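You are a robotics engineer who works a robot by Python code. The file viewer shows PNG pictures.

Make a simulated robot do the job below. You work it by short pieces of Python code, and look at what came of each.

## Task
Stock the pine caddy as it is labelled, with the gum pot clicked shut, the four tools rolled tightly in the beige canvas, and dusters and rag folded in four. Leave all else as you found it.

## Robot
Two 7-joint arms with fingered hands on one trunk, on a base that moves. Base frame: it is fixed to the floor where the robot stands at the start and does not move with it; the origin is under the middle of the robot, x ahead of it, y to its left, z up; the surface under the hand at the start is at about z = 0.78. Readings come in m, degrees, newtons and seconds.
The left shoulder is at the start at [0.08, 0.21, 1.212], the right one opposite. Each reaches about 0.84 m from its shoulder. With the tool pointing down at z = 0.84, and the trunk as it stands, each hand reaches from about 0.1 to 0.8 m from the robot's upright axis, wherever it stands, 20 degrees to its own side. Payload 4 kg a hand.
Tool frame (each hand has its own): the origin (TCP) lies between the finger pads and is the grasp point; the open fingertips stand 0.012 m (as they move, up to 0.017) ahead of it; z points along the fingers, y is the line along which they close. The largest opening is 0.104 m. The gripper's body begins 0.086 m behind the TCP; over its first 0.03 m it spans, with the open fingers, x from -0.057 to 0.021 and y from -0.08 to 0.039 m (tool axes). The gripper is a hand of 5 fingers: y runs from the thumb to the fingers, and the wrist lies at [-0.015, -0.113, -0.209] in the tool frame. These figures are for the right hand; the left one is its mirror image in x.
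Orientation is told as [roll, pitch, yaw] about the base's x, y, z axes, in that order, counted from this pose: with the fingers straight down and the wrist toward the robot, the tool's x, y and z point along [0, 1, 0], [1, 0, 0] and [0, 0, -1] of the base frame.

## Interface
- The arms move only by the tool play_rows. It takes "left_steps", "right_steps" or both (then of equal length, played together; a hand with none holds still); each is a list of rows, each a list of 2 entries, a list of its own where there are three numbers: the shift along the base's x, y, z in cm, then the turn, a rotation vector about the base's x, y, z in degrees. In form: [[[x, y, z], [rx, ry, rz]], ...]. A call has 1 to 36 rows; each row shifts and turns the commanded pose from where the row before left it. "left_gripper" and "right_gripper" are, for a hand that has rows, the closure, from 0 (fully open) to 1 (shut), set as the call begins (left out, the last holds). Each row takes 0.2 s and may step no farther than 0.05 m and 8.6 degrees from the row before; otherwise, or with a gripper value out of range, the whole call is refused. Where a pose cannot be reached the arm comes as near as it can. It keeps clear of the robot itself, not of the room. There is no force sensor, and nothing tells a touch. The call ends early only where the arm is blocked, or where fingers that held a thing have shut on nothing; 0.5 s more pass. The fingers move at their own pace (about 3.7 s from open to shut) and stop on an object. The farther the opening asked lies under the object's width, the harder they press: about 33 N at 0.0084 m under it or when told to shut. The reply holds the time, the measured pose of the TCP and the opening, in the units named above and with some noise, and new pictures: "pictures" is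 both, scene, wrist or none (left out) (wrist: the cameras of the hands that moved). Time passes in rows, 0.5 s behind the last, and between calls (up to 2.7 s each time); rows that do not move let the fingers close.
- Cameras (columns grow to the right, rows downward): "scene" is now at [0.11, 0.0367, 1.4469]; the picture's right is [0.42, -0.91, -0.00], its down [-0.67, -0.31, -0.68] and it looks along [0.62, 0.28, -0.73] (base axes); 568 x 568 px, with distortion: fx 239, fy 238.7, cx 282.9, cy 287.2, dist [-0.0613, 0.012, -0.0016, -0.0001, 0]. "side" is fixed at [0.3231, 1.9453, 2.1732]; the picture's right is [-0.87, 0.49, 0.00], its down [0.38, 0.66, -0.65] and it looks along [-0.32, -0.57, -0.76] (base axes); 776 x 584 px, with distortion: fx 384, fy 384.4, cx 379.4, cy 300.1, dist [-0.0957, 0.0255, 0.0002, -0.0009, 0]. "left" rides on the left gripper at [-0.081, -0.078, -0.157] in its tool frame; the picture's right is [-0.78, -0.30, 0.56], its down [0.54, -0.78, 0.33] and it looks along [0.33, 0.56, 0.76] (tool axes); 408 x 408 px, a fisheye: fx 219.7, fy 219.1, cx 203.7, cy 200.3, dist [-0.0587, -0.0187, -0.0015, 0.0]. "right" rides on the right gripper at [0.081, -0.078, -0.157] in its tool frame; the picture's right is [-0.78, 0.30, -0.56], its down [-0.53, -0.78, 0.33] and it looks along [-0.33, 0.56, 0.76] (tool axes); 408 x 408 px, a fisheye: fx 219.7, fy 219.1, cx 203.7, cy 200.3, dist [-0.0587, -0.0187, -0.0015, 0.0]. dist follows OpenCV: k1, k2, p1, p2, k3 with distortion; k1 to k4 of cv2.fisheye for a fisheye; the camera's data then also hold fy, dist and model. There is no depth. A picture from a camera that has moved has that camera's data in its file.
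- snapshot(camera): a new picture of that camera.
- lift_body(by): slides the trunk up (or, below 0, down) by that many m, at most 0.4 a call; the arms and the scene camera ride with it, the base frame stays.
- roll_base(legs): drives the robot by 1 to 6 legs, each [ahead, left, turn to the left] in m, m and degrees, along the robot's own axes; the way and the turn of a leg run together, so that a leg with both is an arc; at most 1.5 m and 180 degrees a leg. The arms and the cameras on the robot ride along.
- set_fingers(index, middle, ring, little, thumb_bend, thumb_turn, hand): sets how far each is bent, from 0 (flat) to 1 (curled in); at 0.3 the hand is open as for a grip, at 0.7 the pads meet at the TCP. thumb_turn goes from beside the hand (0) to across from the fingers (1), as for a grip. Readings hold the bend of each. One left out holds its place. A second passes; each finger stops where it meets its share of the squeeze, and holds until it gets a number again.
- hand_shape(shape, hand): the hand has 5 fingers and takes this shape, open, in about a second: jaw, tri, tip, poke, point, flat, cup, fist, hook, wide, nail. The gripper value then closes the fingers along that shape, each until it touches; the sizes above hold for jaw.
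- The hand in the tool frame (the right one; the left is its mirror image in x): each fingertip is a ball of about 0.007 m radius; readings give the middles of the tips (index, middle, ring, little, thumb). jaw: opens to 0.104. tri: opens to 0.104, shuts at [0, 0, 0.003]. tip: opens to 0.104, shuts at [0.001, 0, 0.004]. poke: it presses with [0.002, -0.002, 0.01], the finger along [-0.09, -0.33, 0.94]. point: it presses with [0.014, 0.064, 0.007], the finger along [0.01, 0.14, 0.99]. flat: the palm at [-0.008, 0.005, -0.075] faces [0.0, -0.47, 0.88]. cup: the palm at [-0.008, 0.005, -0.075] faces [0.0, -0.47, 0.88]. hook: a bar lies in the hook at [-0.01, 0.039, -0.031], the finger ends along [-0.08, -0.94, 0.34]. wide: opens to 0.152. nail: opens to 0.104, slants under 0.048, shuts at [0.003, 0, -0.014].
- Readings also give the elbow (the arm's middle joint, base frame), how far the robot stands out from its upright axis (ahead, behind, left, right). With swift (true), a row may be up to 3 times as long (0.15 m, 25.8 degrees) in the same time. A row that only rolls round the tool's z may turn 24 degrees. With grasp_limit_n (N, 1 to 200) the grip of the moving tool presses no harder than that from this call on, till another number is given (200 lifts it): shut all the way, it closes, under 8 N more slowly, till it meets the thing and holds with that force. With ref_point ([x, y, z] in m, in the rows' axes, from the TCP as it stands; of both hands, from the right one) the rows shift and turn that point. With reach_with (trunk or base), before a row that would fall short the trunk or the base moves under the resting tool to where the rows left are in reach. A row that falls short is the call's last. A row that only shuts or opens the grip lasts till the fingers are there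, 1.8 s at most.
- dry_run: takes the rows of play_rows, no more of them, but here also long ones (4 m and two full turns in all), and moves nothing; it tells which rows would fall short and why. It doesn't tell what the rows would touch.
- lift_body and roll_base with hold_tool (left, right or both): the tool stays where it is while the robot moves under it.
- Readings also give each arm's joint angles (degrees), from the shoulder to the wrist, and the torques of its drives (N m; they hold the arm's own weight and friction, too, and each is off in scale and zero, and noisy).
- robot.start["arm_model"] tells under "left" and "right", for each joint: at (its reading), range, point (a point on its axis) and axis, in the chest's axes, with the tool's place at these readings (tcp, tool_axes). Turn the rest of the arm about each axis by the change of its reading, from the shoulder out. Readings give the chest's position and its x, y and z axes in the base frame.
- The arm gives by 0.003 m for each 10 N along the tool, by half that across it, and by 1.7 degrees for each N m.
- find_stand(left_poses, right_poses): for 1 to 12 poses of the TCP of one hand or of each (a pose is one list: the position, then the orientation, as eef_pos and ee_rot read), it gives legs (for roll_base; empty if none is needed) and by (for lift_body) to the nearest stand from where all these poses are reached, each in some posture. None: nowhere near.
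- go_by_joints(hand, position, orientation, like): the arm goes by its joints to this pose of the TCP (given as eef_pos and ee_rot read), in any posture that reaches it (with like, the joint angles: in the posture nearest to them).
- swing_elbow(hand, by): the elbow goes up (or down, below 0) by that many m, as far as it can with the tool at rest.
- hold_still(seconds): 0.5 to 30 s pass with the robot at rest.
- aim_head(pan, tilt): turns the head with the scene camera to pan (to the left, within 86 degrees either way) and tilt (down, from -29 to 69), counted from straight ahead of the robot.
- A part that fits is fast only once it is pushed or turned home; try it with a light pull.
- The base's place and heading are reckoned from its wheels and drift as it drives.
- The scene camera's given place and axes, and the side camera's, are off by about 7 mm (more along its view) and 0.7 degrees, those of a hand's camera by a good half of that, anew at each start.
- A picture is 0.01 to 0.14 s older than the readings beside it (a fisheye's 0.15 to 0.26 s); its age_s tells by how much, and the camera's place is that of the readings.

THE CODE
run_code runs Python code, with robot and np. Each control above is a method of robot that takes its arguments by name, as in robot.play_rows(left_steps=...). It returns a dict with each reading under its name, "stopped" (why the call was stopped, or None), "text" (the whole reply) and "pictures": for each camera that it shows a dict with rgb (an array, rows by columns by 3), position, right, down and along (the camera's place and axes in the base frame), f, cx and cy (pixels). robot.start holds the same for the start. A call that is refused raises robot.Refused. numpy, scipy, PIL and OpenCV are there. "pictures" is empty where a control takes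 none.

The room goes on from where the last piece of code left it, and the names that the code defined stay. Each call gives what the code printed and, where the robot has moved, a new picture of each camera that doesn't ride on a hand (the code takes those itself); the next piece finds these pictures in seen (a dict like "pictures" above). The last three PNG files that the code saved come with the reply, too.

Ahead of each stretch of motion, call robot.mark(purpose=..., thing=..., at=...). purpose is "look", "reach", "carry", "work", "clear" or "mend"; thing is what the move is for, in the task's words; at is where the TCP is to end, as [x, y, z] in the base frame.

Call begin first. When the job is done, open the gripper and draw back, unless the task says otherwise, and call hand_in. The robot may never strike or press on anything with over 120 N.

Request:
begin()

```text
The code runs in /workdir/runs/start0.
time_s: 0.0
left_eef_pos: [0.2584, 0.3417, 0.9305]
left_ee_rot: [0.0, 0.1, 0.1]
left_finger_gap: 0.1037
left_shape: jaw
left_bend: [0.3, 0.3, 0.3, 0.3, 0.3, 0.97]
left_fingertips: [[-0.0055, 0.0582, 0.0027], [0.0112, 0.0586, 0.0041], [0.028, 0.06, -0.0004], [0.0432, 0.0574, -0.0198], [0.0, -0.0594, 0.001]]
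left_joint angles: [-15.5, -17.5, 74.8, 138.7, 47.5, -101.7, -31.4]
left_joint torques: [-0.11, -1.26, 1.04, 4.13, 0.46, 0.78, -0.01]
left_elbow: [-0.017, 0.217, 0.927]
right_eef_pos: [0.5311, 0.0225, 0.9995]
right_ee_rot: [-0.1, 0.1, 0.0]
right_finger_gap: 0.1037
right_shape: jaw
right_bend: [0.3, 0.3, 0.3, 0.3, 0.3, 0.97]
right_fingertips: [[0.0061, 0.057, 0.0031], [-0.011, 0.0579, 0.0039], [-0.028, 0.0587, -0.0006], [-0.0433, 0.0565, -0.0186], [-0.0003, -0.0594, 0.003]]
right_joint angles: [-5.5, 53.0, -41.0, 89.1, 8.2, -103.4, 45.8]
right_joint torques: [-0.18, 12.83, 2.69, 3.78, -0.59, 0.61, -0.08]
right_elbow: [0.311, -0.201, 1.02]
trunk travel left (down, up): [-0.587, 0.253]
robot x, y, heading: [0.0007, 0.002, -0.0]
stands out: [0.61, 0.27, 0.4, 0.28]
chest position: [0.0022, 0.0009, 1.2119]
chest axes: [[1.0, 0.0, -0.0018], [0.0, 1.0, -0.0007], [0.0018, 0.0007, 1.0]]
head pan, tilt: [24.7, 47.0]
at 0 s; pictures: scene, side
```

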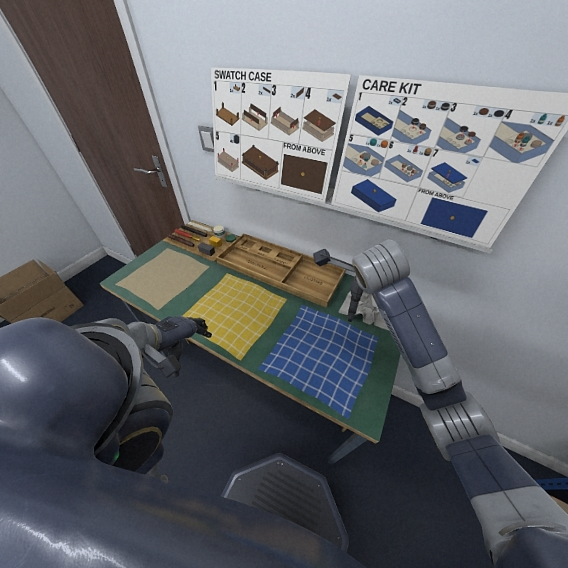

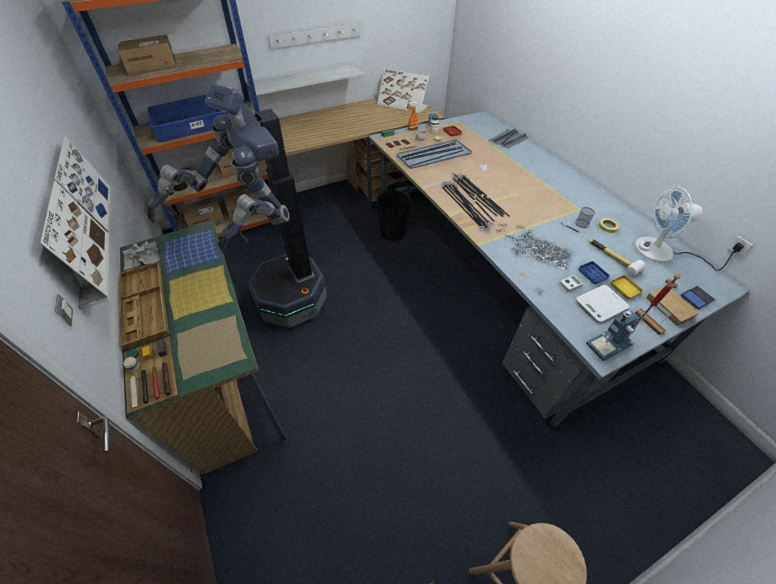

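```python
import numpy as np, cv2, os
from PIL import Image
print(robot.start.keys())
print(robot.start['text'])
for k,v in robot.start['pictures'].items():
    print(k,{a:(b if a!='rgb' else b.shape) for a,b in v.items()})
print(robot.start['arm_model'])
def crop(p,box,s,name):
    im=Image.fromarray(np.asarray(p['rgb']).astype(np.uint8)).crop(box)
    im=im.resize((int(im.width*s),int(im.height*s)),Image.LANCZOS); im.save(name)
P=robot.start['pictures']
crop(P['scene'],(90,200,420,450),4,'a.png')
crop(P['side'],(100,200,290,430),5,'b.png')
print(os.getcwd())
```

```text
dict_keys(['stopped', 'text', 'time_s', 'left_eef_pos', 'left_ee_rot', 'left_finger_gap', 'left_shape', 'left_bend', 'left_fingertips', 'left_joint angles', 'left_joint torques', 'left_elbow', 'right_eef_pos', 'right_ee_rot', 'right_finger_gap', 'right_shape', 'right_bend', 'right_fingertips', 'right_joint angles', 'right_joint torques', 'right_elbow', 'trunk travel left (down, up)', 'robot x, y, heading', 'stands out', 'chest position', 'chest axes', 'head pan, tilt', 'pictures', 'arm_model'])
time_s: 0.0
left_eef_pos: [0.2584, 0.3417, 0.9305]
left_ee_rot: [0.0, 0.1, 0.1]
left_finger_gap: 0.1037
left_shape: jaw
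left_bend: [0.3, 0.3, 0.3, 0.3, 0.3, 0.97]
left_fingertips: [[-0.0055, 0.0582, 0.0027], [0.0112, 0.0586, 0.0041], [0.028, 0.06, -0.0004], [0.0432, 0.0574, -0.0198], [0.0, -0.0594, 0.001]]
left_joint angles: [-15.5, -17.5, 74.8, 138.7, 47.5, -101.7, -31.4]
left_joint torques: [-0.11, -1.26, 1.04, 4.13, 0.46, 0.78, -0.01]
left_elbow: [-0.017, 0.217, 0.927]
right_eef_pos: [0.5311, 0.0225, 0.9995]
right_ee_rot: [-0.1, 0.1, 0.0]
right_finger_gap: 0.1037
right_shape: jaw
right_bend: [0.3, 0.3, 0.3, 0.3, 0.3, 0.97]
right_fingertips: [[0.0061, 0.057, 0.0031], [-0.011, 0.0579, 0.0039], [-0.028, 0.0587, -0.0006], [-0.0433, 0.0565, -0.0186], [-0.0003, -0.0594, 0.003]]
right_joint angles: [-5.5, 53.0, -41.0, 89.1, 8.2, -103.4, 45.8]
right_joint torques: [-0.18, 12.83, 2.69, 3.78, -0.59, 0.61, -0.08]
right_elbow: [0.311, -0.201, 1.02]
trunk travel left (down, up): [-0.587, 0.253]
robot x, y, heading: [0.0007, 0.002, -0.0]
stands out: [0.61, 0.27, 0.4, 0.28]
chest position: [0.0022, 0.0009, 1.2119]
chest axes: [[1.0, 0.0, -0.0018], [0.0, 1.0, -0.0007], [0.0018, 0.0007, 1.0]]
head pan, tilt: [24.7, 47.0]
scene {'position': array([0.11  , 0.0367, 1.4469]), 'right': array([ 4.183e-01, -9.083e-01, -1.000e-04]), 'down': array([-0.6653, -0.3064, -0.6808]), 'along': array([ 0.6183,  0.2849, -0.7325]), 'f': 239.0, 'cx': 282.9, 'cy': 287.2, 'fy': 238.7, 'dist': array([-0.0613,  0.012 , -0.0016, -0.0001,  0.    ]), 'model': 'radial', 'age_s': 0.086, 'rgb': (568, 568, 3)}
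right {'position': array([0.4534, 0.1034, 1.156 ]), 'right': array([ 0.2963, -0.7762,  0.5565]), 'down': array([-0.7774, -0.5345, -0.3316]), 'along': array([ 0.5549, -0.3343, -0.7618]), 'f': 219.7, 'cx': 203.7, 'cy': 200.3, 'fy': 219.1, 'dist': array([-0.0587, -0.0187, -0.0015,  0.    ]), 'model': 'fisheye', 'age_s': 0.228, 'rgb': (408, 408, 3)}
left {'position': array([0.182 , 0.2604, 1.0878]), 'right': array([-0.297 , -0.7753, -0.5574]), 'down': array([-0.7779,  0.5349, -0.3297]), 'along': array([ 0.5538,  0.3356, -0.762 ]), 'f': 219.7, 'cx': 203.7, 'cy': 200.3, 'fy': 219.1, 'dist': array([-0.0587, -0.0187, -0.0015,  0.    ]), 'model': 'fisheye', 'age_s': 0.171, 'rgb': (408, 408, 3)}
side {'position': array([0.3231, 1.9453, 2.1732]), 'right': array([-0.8689,  0.495 ,  0.    ]), 'down': array([ 0.3754,  0.6589, -0.6519]), 'along': array([-0.3227, -0.5664, -0.7583]), 'f': 384.0, 'cx': 379.4, 'cy': 300.1, 'fy': 384.4, 'dist': array([-0.0957,  0.0255,  0.0002, -0.0009,  0.    ]), 'model': 'radial', 'age_s': 0.08, 'rgb': (584, 776, 3)}
{'left': {'at': [-15.47, -17.46, 74.84, 138.72, 47.5, -101.66, -31.37], 'range': [[-107.0, 107.0], [-66.0, 124.0], [-147.0, 147.0], [2.0, 147.0], [-164.0, 164.0], [-115.0, 115.0], [-172.0, 172.0]], 'point': [[0.0777, 0.2091, 0.0704], [0.0778, 0.2091, 0.0004], [0.0519, 0.2164, -0.0855], [-0.0184, 0.2161, -0.2844], [0.0302, 0.2509, -0.2067], [0.1413, 0.3548, -0.0707], [0.1835, 0.355, -0.1266]], 'axis': [[-0.0018, -0.0007, 1.0], [-0.2668, -0.9638, -0.0012], [0.2875, -0.0807, 0.9544], [0.8181, -0.4975, -0.2885], [-0.5446, -0.5092, -0.6664], [0.4166, -0.8539, 0.3119], [-0.6028, -0.0026, 0.7979]], 'slides': [False, False, False, False, False, False, False], 'tcp': [0.2551, 0.3404, -0.2798], 'tool_axes': [[-0.0015, 1.0, 0.0022], [1.0, 0.0015, 0.0012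], [0.0012, 0.0022, -1.0]]}, 'right': {'at': [-5.46, 53.05, -40.99, 89.06, 8.2, -103.37, 45.76], 'range': [[-107.0, 107.0], [-66.0, 124.0], [-147.0, 147.0], [2.0, 147.0], [-164.0, 164.0], [-115.0, 115.0], [-172.0, 172.0]], 'point': [[0.0777, -0.2109, 0.0701], [0.0778, -0.2109, 0.0001], [0.1495, -0.204, -0.0539], [0.309, -0.2018, -0.1919], [0.3317, -0.1362, -0.1227], [0.4136, 0.0059, -0.0014], [0.4558, 0.006, -0.0572]], 'axis': [[0.0018, 0.0007, -1.0], [0.0952, -0.9955, -0.0005], [0.7966, 0.0765, -0.5997], [0.4635, -0.7142, 0.5245], [0.4012, 0.6969, 0.5944], [0.5715, -0.6976, 0.4322], [0.6037, 0.0006, -0.7972]], 'slides': [False, False, False, False, False, False, False], 'tcp': [0.5275, 0.0211, -0.2103], 'tool_axes': [[-0.0005, 1.0, 0.0004], [1.0, 0.0005, 0.0023], [0.0023, 0.0004, -1.0]]}}
/workdir/runs/start0
at 0 s; pictures: a.png, b.png
```

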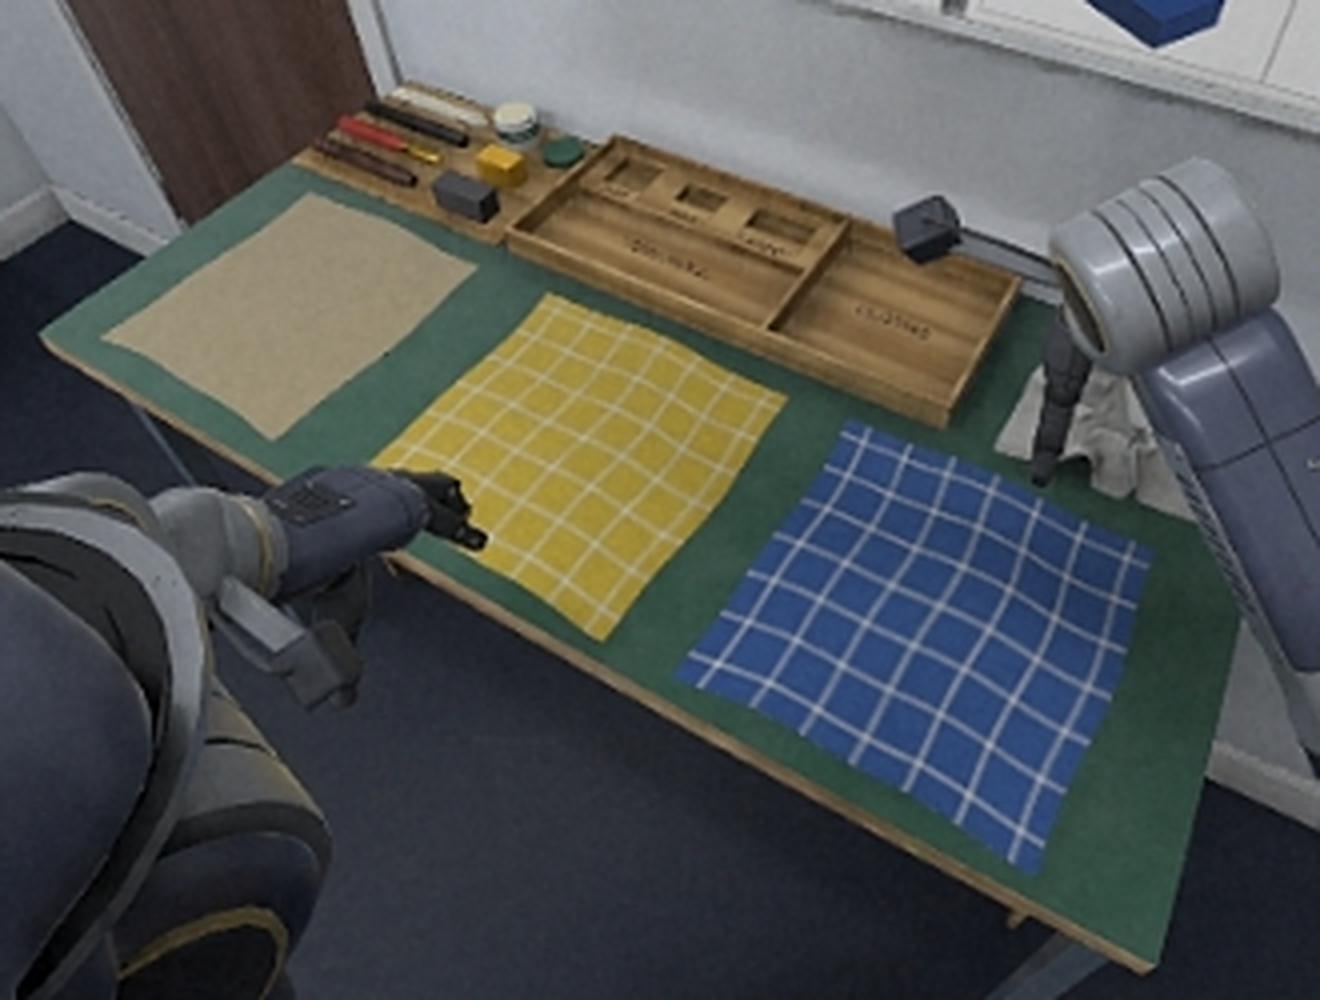

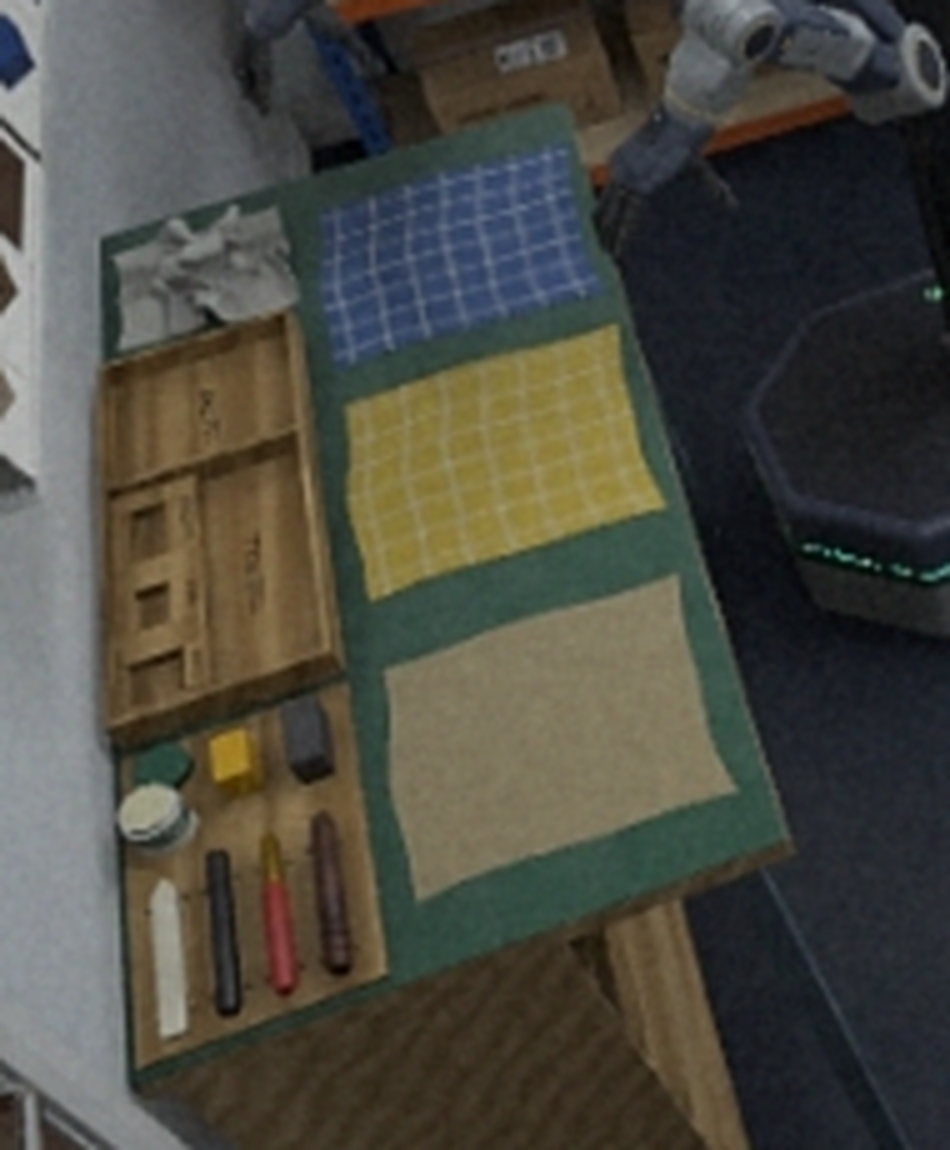

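```python
def proj(p,X):
    X=np.asarray(X,float); d=X-np.asarray(p['position'])
    x=d@np.asarray(p['right']); y=d@np.asarray(p['down']); z=d@np.asarray(p['along'])
    D=np.asarray(p['dist'])
    if p['model']=='fisheye':
        r=np.hypot(x,y); th=np.arctan2(r,z)
        td=th*(1+D[0]*th**2+D[1]*th**4+D[2]*th**6+D[3]*th**8)
        s=td/np.maximum(r,1e-9); u=p['f']*x*s+p['cx']; v=p['fy']*y*s+p['cy']
        bad=th>1.35
    else:
        zz=np.maximum(z,1e-6); a=x/zz;b=y/zz;r2=a*a+b*b
        k=1+D[0]*r2+D[1]*r2**2+D[4]*r2**3
        u=p['f']*(a*k+2*D[2]*a*b+D[3]*(r2+2*a*a))+p['cx']; v=p['fy']*(b*k+D[2]*(r2+2*b*b)+2*D[3]*a*b)+p['cy']
        bad=(z<=0)|(r2>4)
    u=np.where(bad,-1e4,u); v=np.where(bad,-1e4,v)
    return np.stack([u,v],-1)
def ray(p,uv):
    K=np.array([[p['f'],0,p['cx']],[0,p['fy'],p['cy']],[0,0,1.]]); D=np.asarray(p['dist'],float)
    pt=np.array(uv,float).reshape(-1,1,2)
    if p['model']=='fisheye': n=cv2.fisheye.undistortPoints(pt,K,D.reshape(4,1))
    else: n=cv2.undistortPointsIter(pt,K,D,None,None,(3,100,1e-9))
    n=n.reshape(-1,2)
    d=n[:,:1]*np.asarray(p['right'])+n[:,1:]*np.asarray(p['down'])+np.asarray(p['along'])
    d/=np.linalg.norm(d,axis=1,keepdims=True)
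    return d
def onz(p,uv,z):
    d=ray(p,uv); o=np.asarray(p['position']); t=(z-o[2])/d[:,2]
    return np.round(o+d*t[:,None],4)
def tri(obs):
    A=np.zeros((3,3));b=np.zeros(3)
    for p,uv in obs:
        d=ray(p,uv)[0];M=np.eye(3)-np.outer(d,d);A+=M;b+=M@np.asarray(p['position'])
    X=np.linalg.solve(A,b)
    return np.round(X,4),[np.round(proj(p,X)-np.array(uv),1) for p,uv in obs]
def ortho(p,xr,yr,z,res=0.001,name=None,grid=0.05,marks=()):
    # picture: up = +x, left = +y
    xs=np.arange(xr[1],xr[0],-res); ys=np.arange(yr[1],yr[0],-res)
    Y,X=np.meshgrid(ys,xs); W=np.stack([X,Y,np.full_like(X,z)],-1)
    uv=proj(p,W).astype(np.float32)
    im=cv2.remap(np.asarray(p['rgb']).astype(np.uint8),uv[...,0],uv[...,1],cv2.INTER_CUBIC)
    im=np.ascontiguousarray(im)
    if grid:
        ov=im.copy()
        for gx in np.arange(np.ceil(xr[0]/grid)*grid,xr[1],grid):
            r=int(round((xr[1]-gx)/res)); cv2.line(ov,(0,r),(im.shape[1],r),(255,255,255),1)
        for gy in np.arange(np.ceil(yr[0]/grid)*grid,yr[1],grid):
            c=int(round((yr[1]-gy)/res)); cv2.line(ov,(c,0),(c,im.shape[0]),(255,255,255),1)
        im=cv2.addWeighted(ov,0.25,im,0.75,0)
        for gx in np.arange(np.ceil(xr[0]/grid)*grid,xr[1],grid):
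            r=int(round((xr[1]-gx)/res)); cv2.putText(im,'%.2f'%gx,(2,r-2),0,0.4,(255,80,80),1,cv2.LINE_AA)
        for gy in np.arange(np.ceil(yr[0]/grid)*grid,yr[1],grid):
            c=int(round((yr[1]-gy)/res)); cv2.putText(im,'%.2f'%gy,(c+2,12),0,0.4,(255,80,80),1,cv2.LINE_AA)
    for m in marks:
        cv2.drawMarker(im,(int(round((yr[1]-m[1])/res)),int(round((xr[1]-m[0])/res))),(255,0,255),cv2.MARKER_CROSS,12,1)
    if name: Image.fromarray(im).save(name)
    return im
ortho(P['scene'],(0.2,0.9),(-0.25,1.15),0.78,0.001,'a.png')
ortho(P['side'],(0.2,0.9),(-0.25,1.15),0.78,0.001,'b.png')
im=np.hstack([P['left']['rgb'],P['right']['rgb']]); Image.fromarray(im).resize((1632,816),Image.LANCZOS).save('c.png')
```

```text
at 0 s; pictures: a.png, b.png, c.png
```

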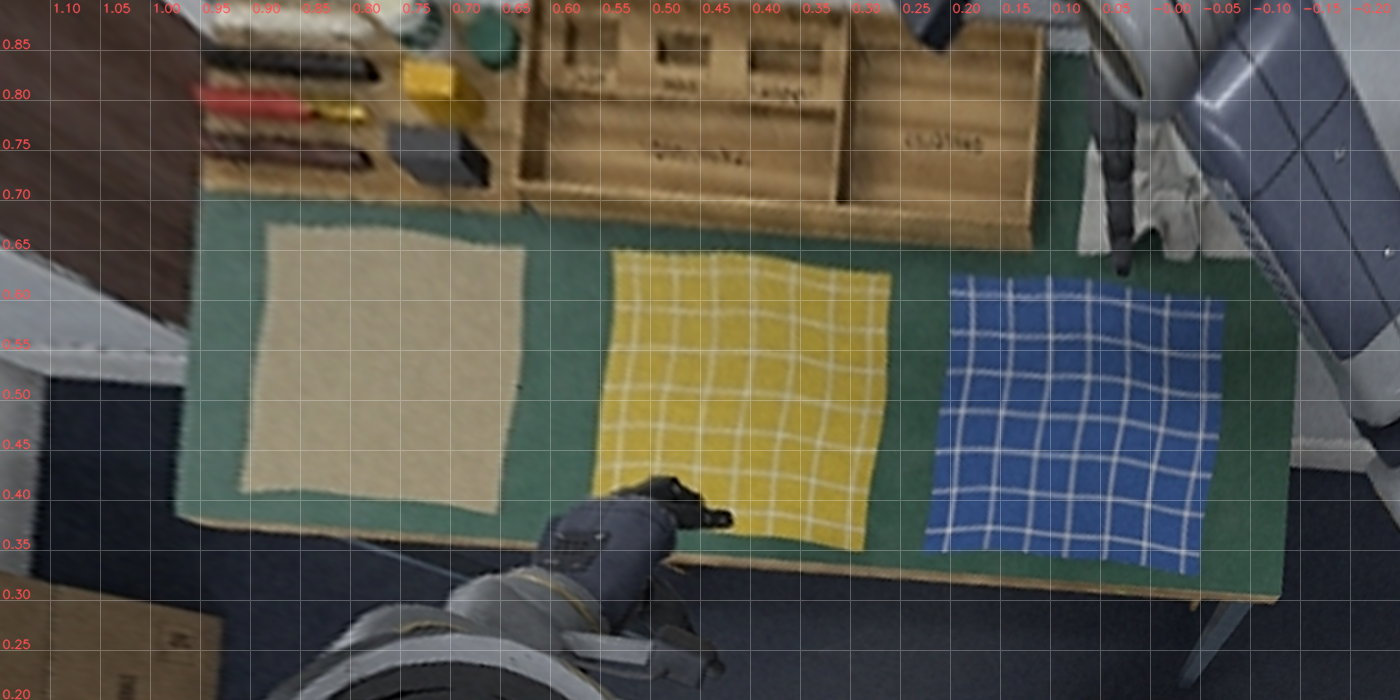

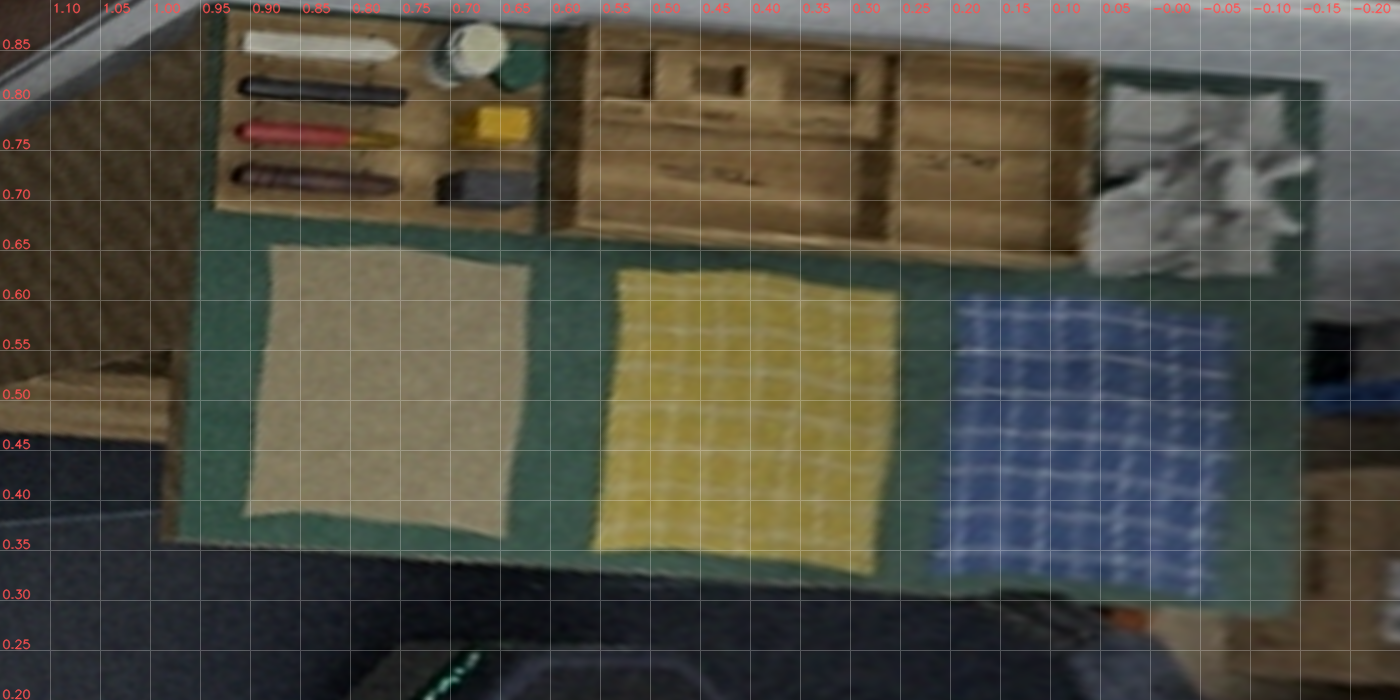

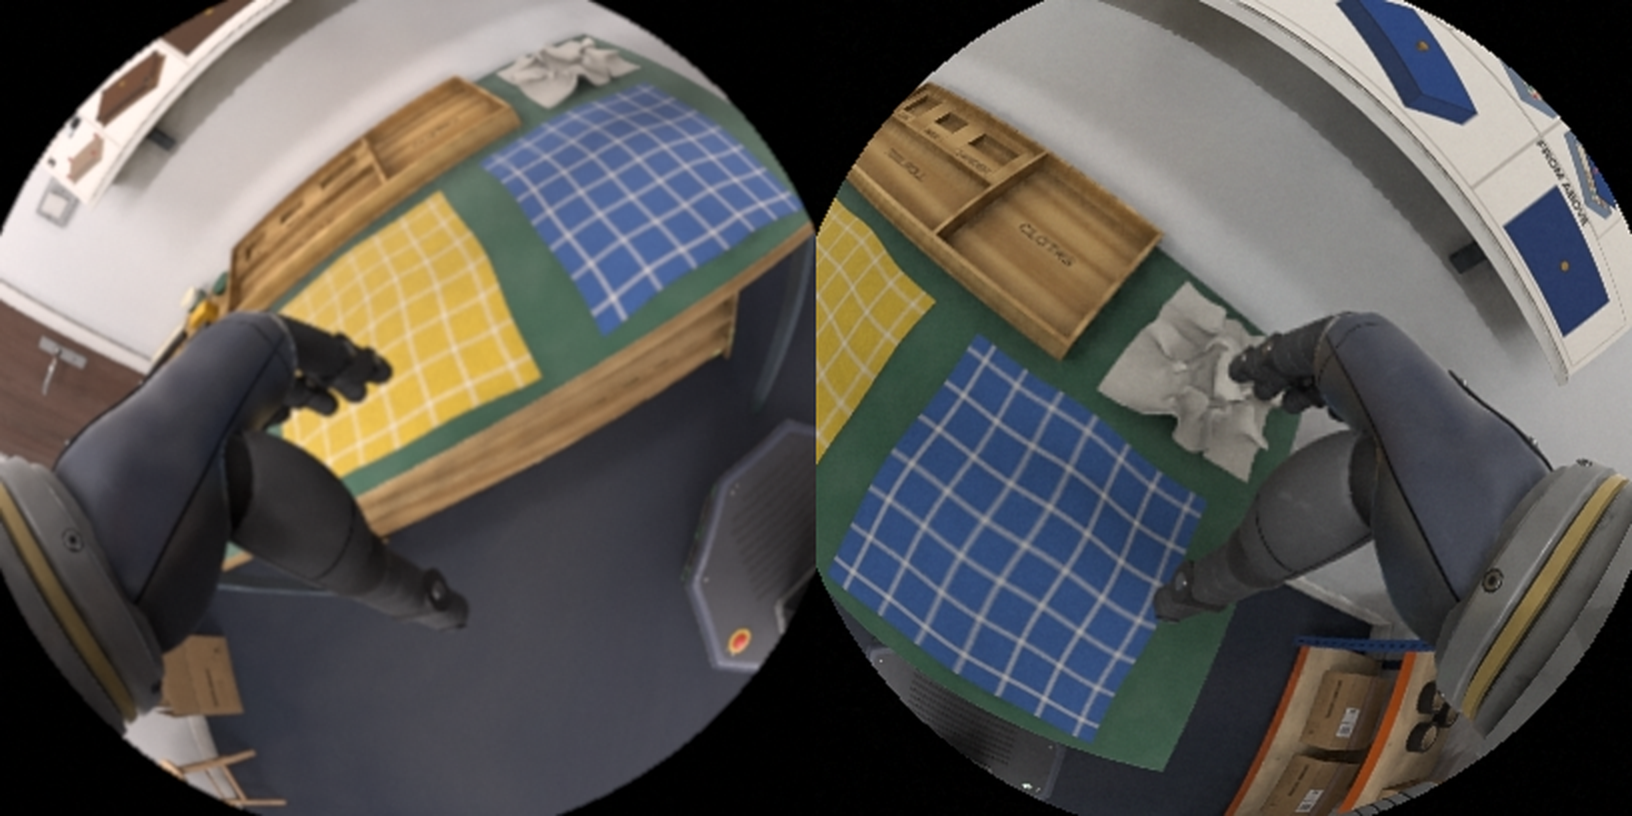

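```python
def snap(cam,n=1):
    ims=[]
    for i in range(n):
        r=robot.snapshot(camera=cam)
        p=r['pictures'][cam]; ims.append(np.asarray(p['rgb']).astype(float))
    p=dict(p); p['rgb']=np.clip(np.mean(ims,0)+0.5,0,255).astype(np.uint8)
    global last; last=r
    return p
S0={c:snap(c,6) for c in ['scene','side','left','right']}
print(last['text'])
ortho(S0['right'],(0.55,0.92),(-0.2,0.65),0.79,0.0006,'a.png')
ortho(S0['scene'],(0.62,0.96),(0.25,1.0),0.80,0.0005,'b.png')
ortho(S0['side'],(0.58,0.92),(0.25,1.0),0.80,0.0005,'c.png')
```

```text
taken
at 0 s; pictures: a.png, b.png, c.png
```

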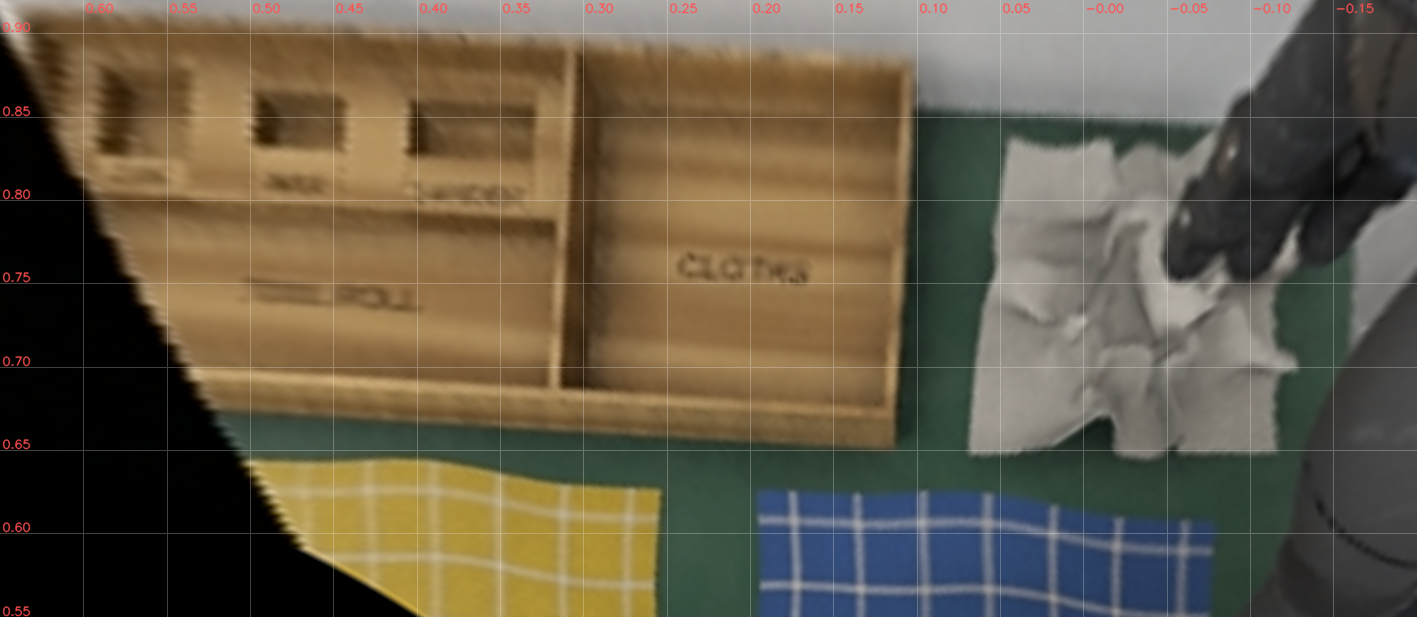

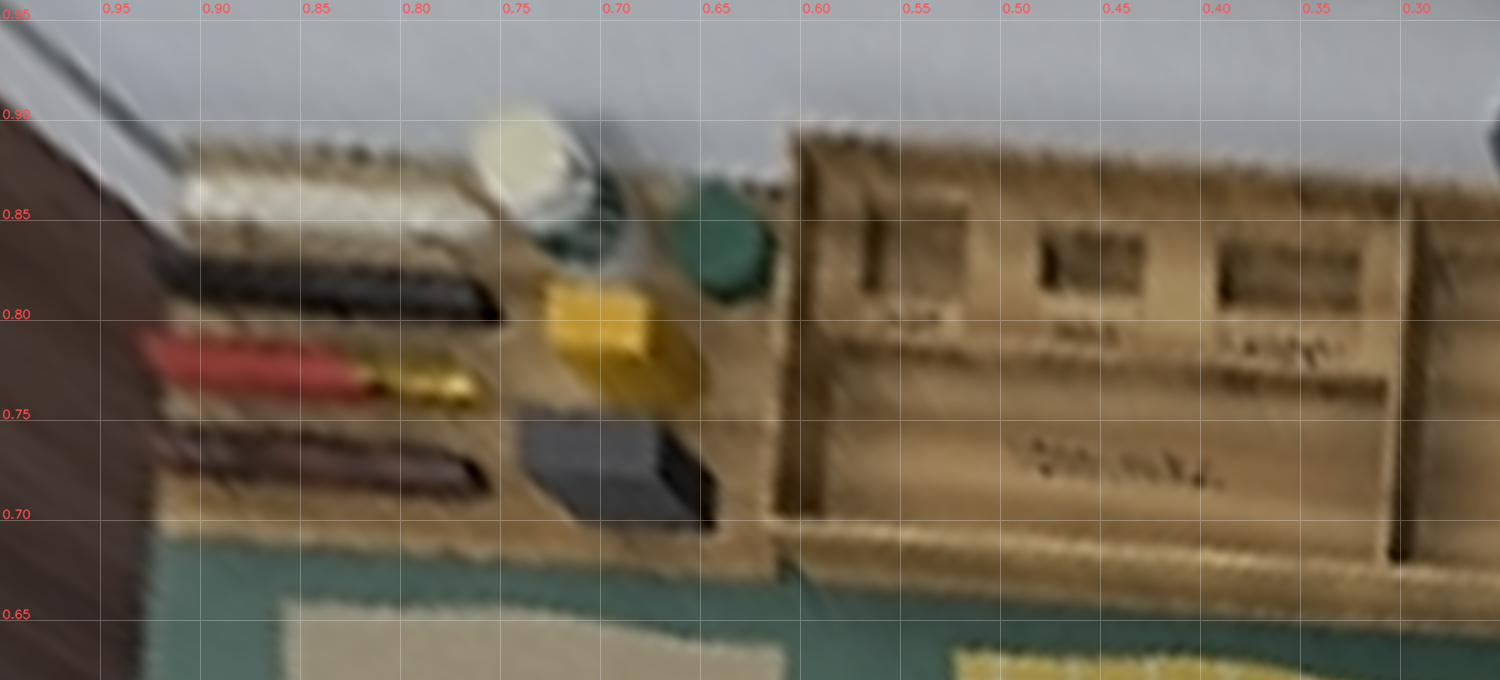

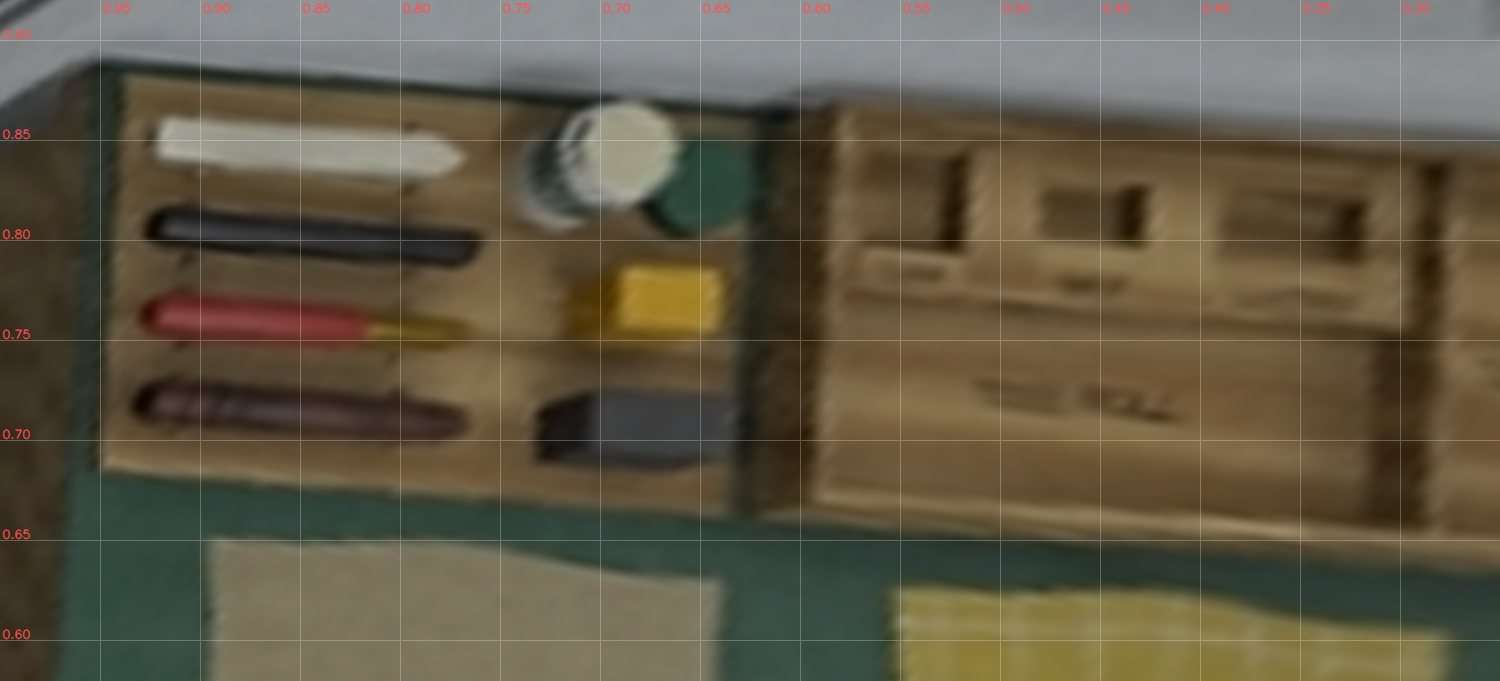

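```python
crop(S0['side'],(20,80,360,500),3,'a.png')
crop(S0['scene'],(60,30,568,500),2.6,'b.png')
crop(S0['left'],(0,0,408,408),3,'c.png')
```

```text
at 0 s; pictures: a.png, b.png, c.png
```

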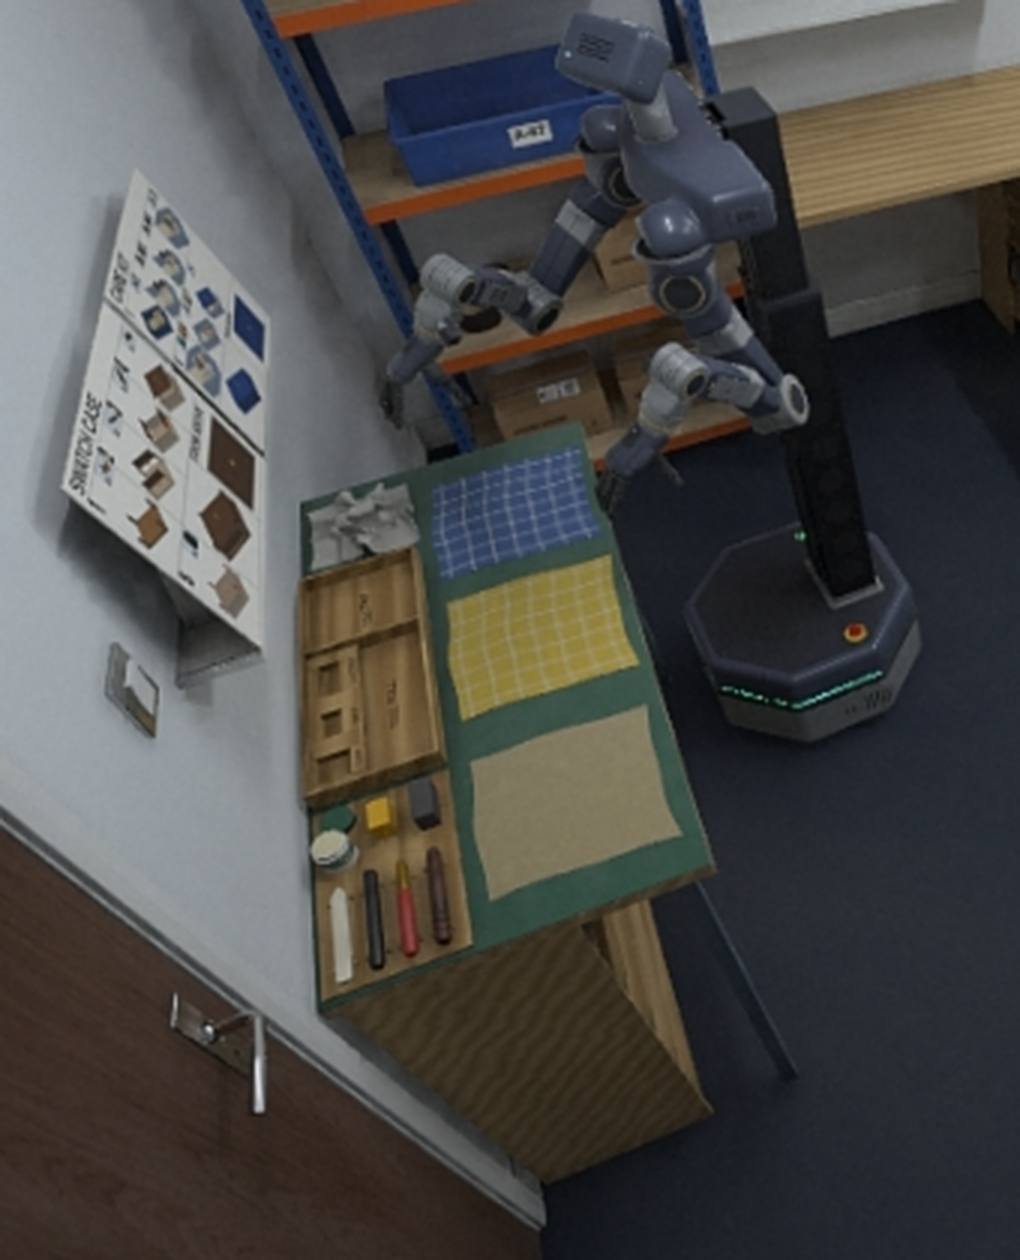

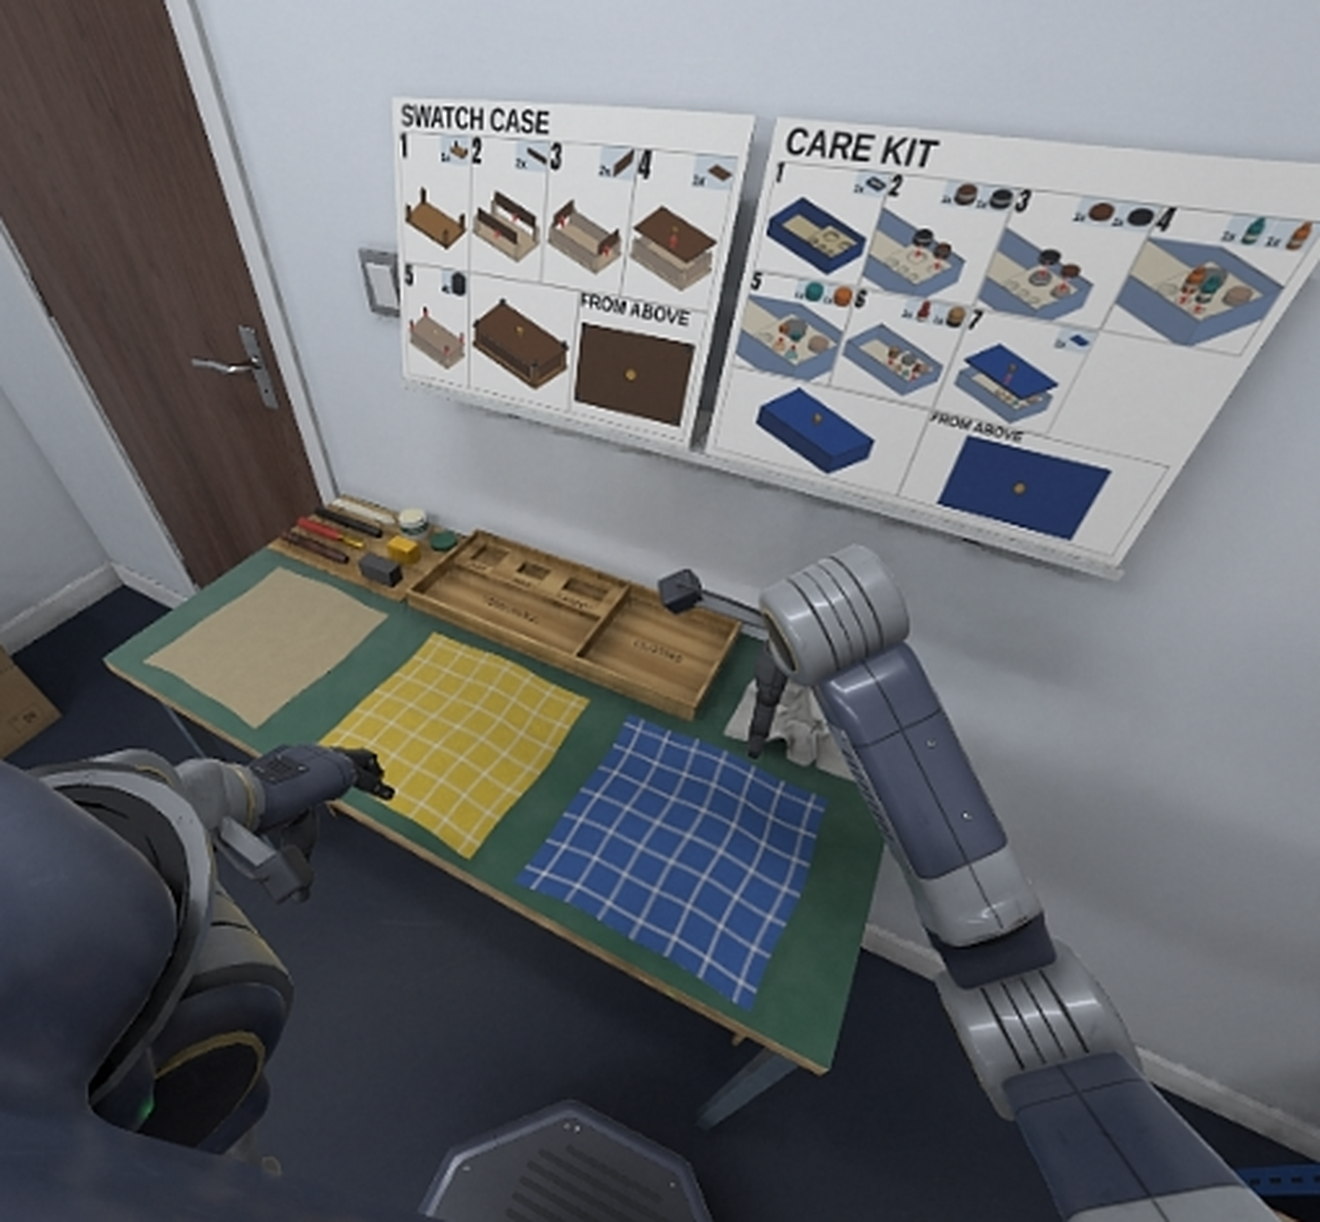

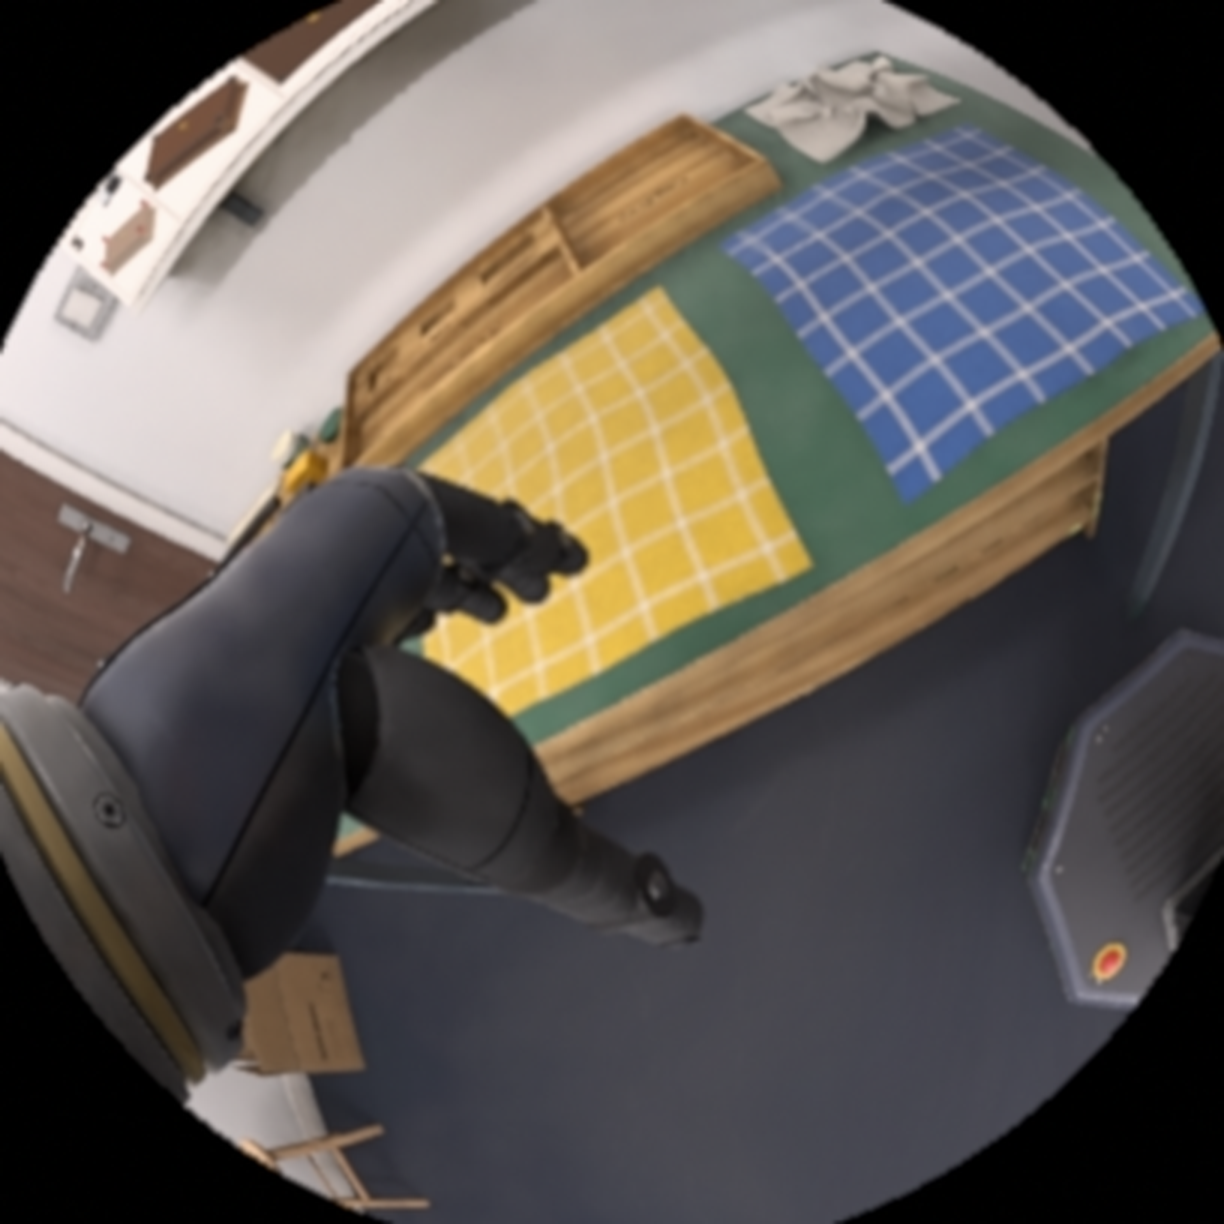

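```python
print('ledge L',tri([(S0['scene'],(215,178)),(S0['side'],(107.3,297.3))]))
print('ledge R',tri([(S0['scene'],(492,252)),(S0['right'],(1565/2-408,383/2))]))
print('leg L foot',onz(S0['side'],(790/3+20,1077/3+80),0),'cab',onz(S0['side'],(712/3+20,1108/3+80),0),onz(S0['side'],(545/3+20,1182/3+80),0))
print('leg R foot',onz(S0['scene'],(705/2.6+60,1125/2.6+30),0), onz(S0['left'],(1138/3,612/3),0),'cab',onz(S0['left'],(1092/3,535/3),0))
from scipy.spatial.transform import Rotation as Ro
from scipy.optimize import least_squares
AM=robot.start['arm_model']
R0=np.array([[0,1,0],[1,0,0],[0,0,-1.]]).T
def Rt(rpy): return Ro.from_euler('xyz',rpy,degrees=True).as_matrix()@R0
def rpy_of(R): return Ro.from_matrix(R@R0.T).as_euler('xyz',degrees=True)
def fk(h,q,allp=False):
    m=AM[h]; R=np.eye(3); t=np.zeros(3); pts=[]
    for i in range(7):
        a=np.array(m['axis'][i]);a/=np.linalg.norm(a); p=np.array(m['point'][i])
        pts.append(R@p+t)
        Ri=Ro.from_rotvec(a*np.radians(q[i]-m['at'][i])).as_matrix()
        t=t+R@(p-Ri@p); R=R@Ri
    P_=R@np.array(m['tcp'])+t; RR=R@np.array(m['tool_axes']).T
    return (P_,RR,np.array(pts)) if allp else (P_,RR)
for h in ['left','right']:
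    print(h,fk(h,robot.start[h+'_joint angles'],True))
print(np.round(rpy_of(Rt([10,20,30])),2))
import inspect
print([m for m in dir(robot) if not m.startswith('_')])
```

```text
ledge L (array([0.7768, 0.6081, 1.1009]), [array([-0.3,  0.4]), array([-0.5, -0.2])])
ledge R (array([ 0.7205, -0.2353,  1.1062]), [array([-0.1, -2.9]), array([-1.3,  3.4])])
leg L foot [[0.4025 0.9653 0.    ]] cab [[0.5556 0.9506 0.    ]] [[0.876  0.9355 0.    ]]
leg R foot [[ 0.3384 -0.1244  0.    ]] [[ 0.3394 -0.1466  0.    ]] cab [[ 0.5049 -0.154   0.    ]]
left (array([ 0.25490544,  0.34014726, -0.28008226]), array([[ 2.26978685e-04,  1.00000177e+00, -2.97170393e-04],
       [ 1.00000166e+00, -2.23758978e-04,  1.92493997e-03],
       [ 1.92667332e-03, -3.00901269e-04, -1.00000124e+00]]), array([[ 0.0777    ,  0.2091    ,  0.0704    ],
       [ 0.07779997,  0.20910001,  0.0004    ],
       [ 0.05184598,  0.21642966, -0.08548118],
       [-0.01859943,  0.21621064, -0.28432983],
       [ 0.0301086 ,  0.25098092, -0.20668418],
       [ 0.14144442,  0.35480053, -0.07081571],
       [ 0.18356074,  0.3549125 , -0.12677903]]))
right (array([ 0.52699663,  0.02143615, -0.21059482]), array([[-8.86077434e-04,  1.00000113e+00,  1.57779394e-03],
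       [ 9.99999619e-01,  8.86016207e-04,  6.22858052e-04],
       [ 6.22608966e-04,  1.57814556e-03, -1.00000129e+00]]), array([[ 7.77000000e-02, -2.10900000e-01,  7.01000000e-02],
       [ 7.78000342e-02, -2.10900018e-01,  1.00000049e-04],
       [ 1.49448289e-01, -2.03954522e-01, -5.39628122e-02],
       [ 3.08828464e-01, -2.01657319e-01, -1.92099602e-01],
       [ 3.31476401e-01, -1.36037747e-01, -1.22901100e-01],
       [ 4.13253407e-01,  6.14578417e-03, -1.61600335e-03],
       [ 4.55413031e-01,  6.27445029e-03, -5.74464566e-02]]))
[10. 20. 30.]
['Refused', 'start']
at 0 s; pictures: none, as the robot has not moved
```

```python
from scipy import ndimage as ndi
def crossings(p,xr,yr,z,ch=None,thr=0.35):
    res=0.001
    im=ortho(p,xr,yr,z,res,None,0).astype(float)
    w=im.min(2)
    hx=-ndi.gaussian_filter(w,(2.2,6),order=(2,0)); hy=-ndi.gaussian_filter(w,(6,2.2),order=(0,2))
    s=np.sqrt(np.maximum(hx,0)*np.maximum(hy,0))
    mx=(s==ndi.maximum_filter(s,25))&(s>thr*np.percentile(s[s==ndi.maximum_filter(s,25)],75))
    out=[]
    for r,c in zip(*np.nonzero(mx)):
        if r<3 or c<3 or r>s.shape[0]-4 or c>s.shape[1]-4: continue
        dr=0.5*(hx[r-1,c]-hx[r+1,c])/(hx[r-1,c]-2*hx[r,c]+hx[r+1,c]); dc=0.5*(hy[r,c-1]-hy[r,c+1])/(hy[r,c-1]-2*hy[r,c]+hy[r,c+1])
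        if abs(dr)>2 or abs(dc)>2: continue
        out.append([xr[1]-(r+dr)*res,yr[1]-(c+dc)*res,z])
    return np.array(out)
ims=[];CR={}
for c in ['scene','left','right','side']:
    CR[c]=crossings(S0[c],(0.28,0.68),(-0.12,0.6),0.782)
    ims.append(ortho(S0[c],(0.28,0.68),(-0.12,0.6),0.782,0.001,None,0.05,CR[c]))
Image.fromarray(np.vstack([np.hstack(ims[:2]),np.hstack(ims[2:])])).save('a.png')
```

```text
at 0 s; pictures: a.png
```

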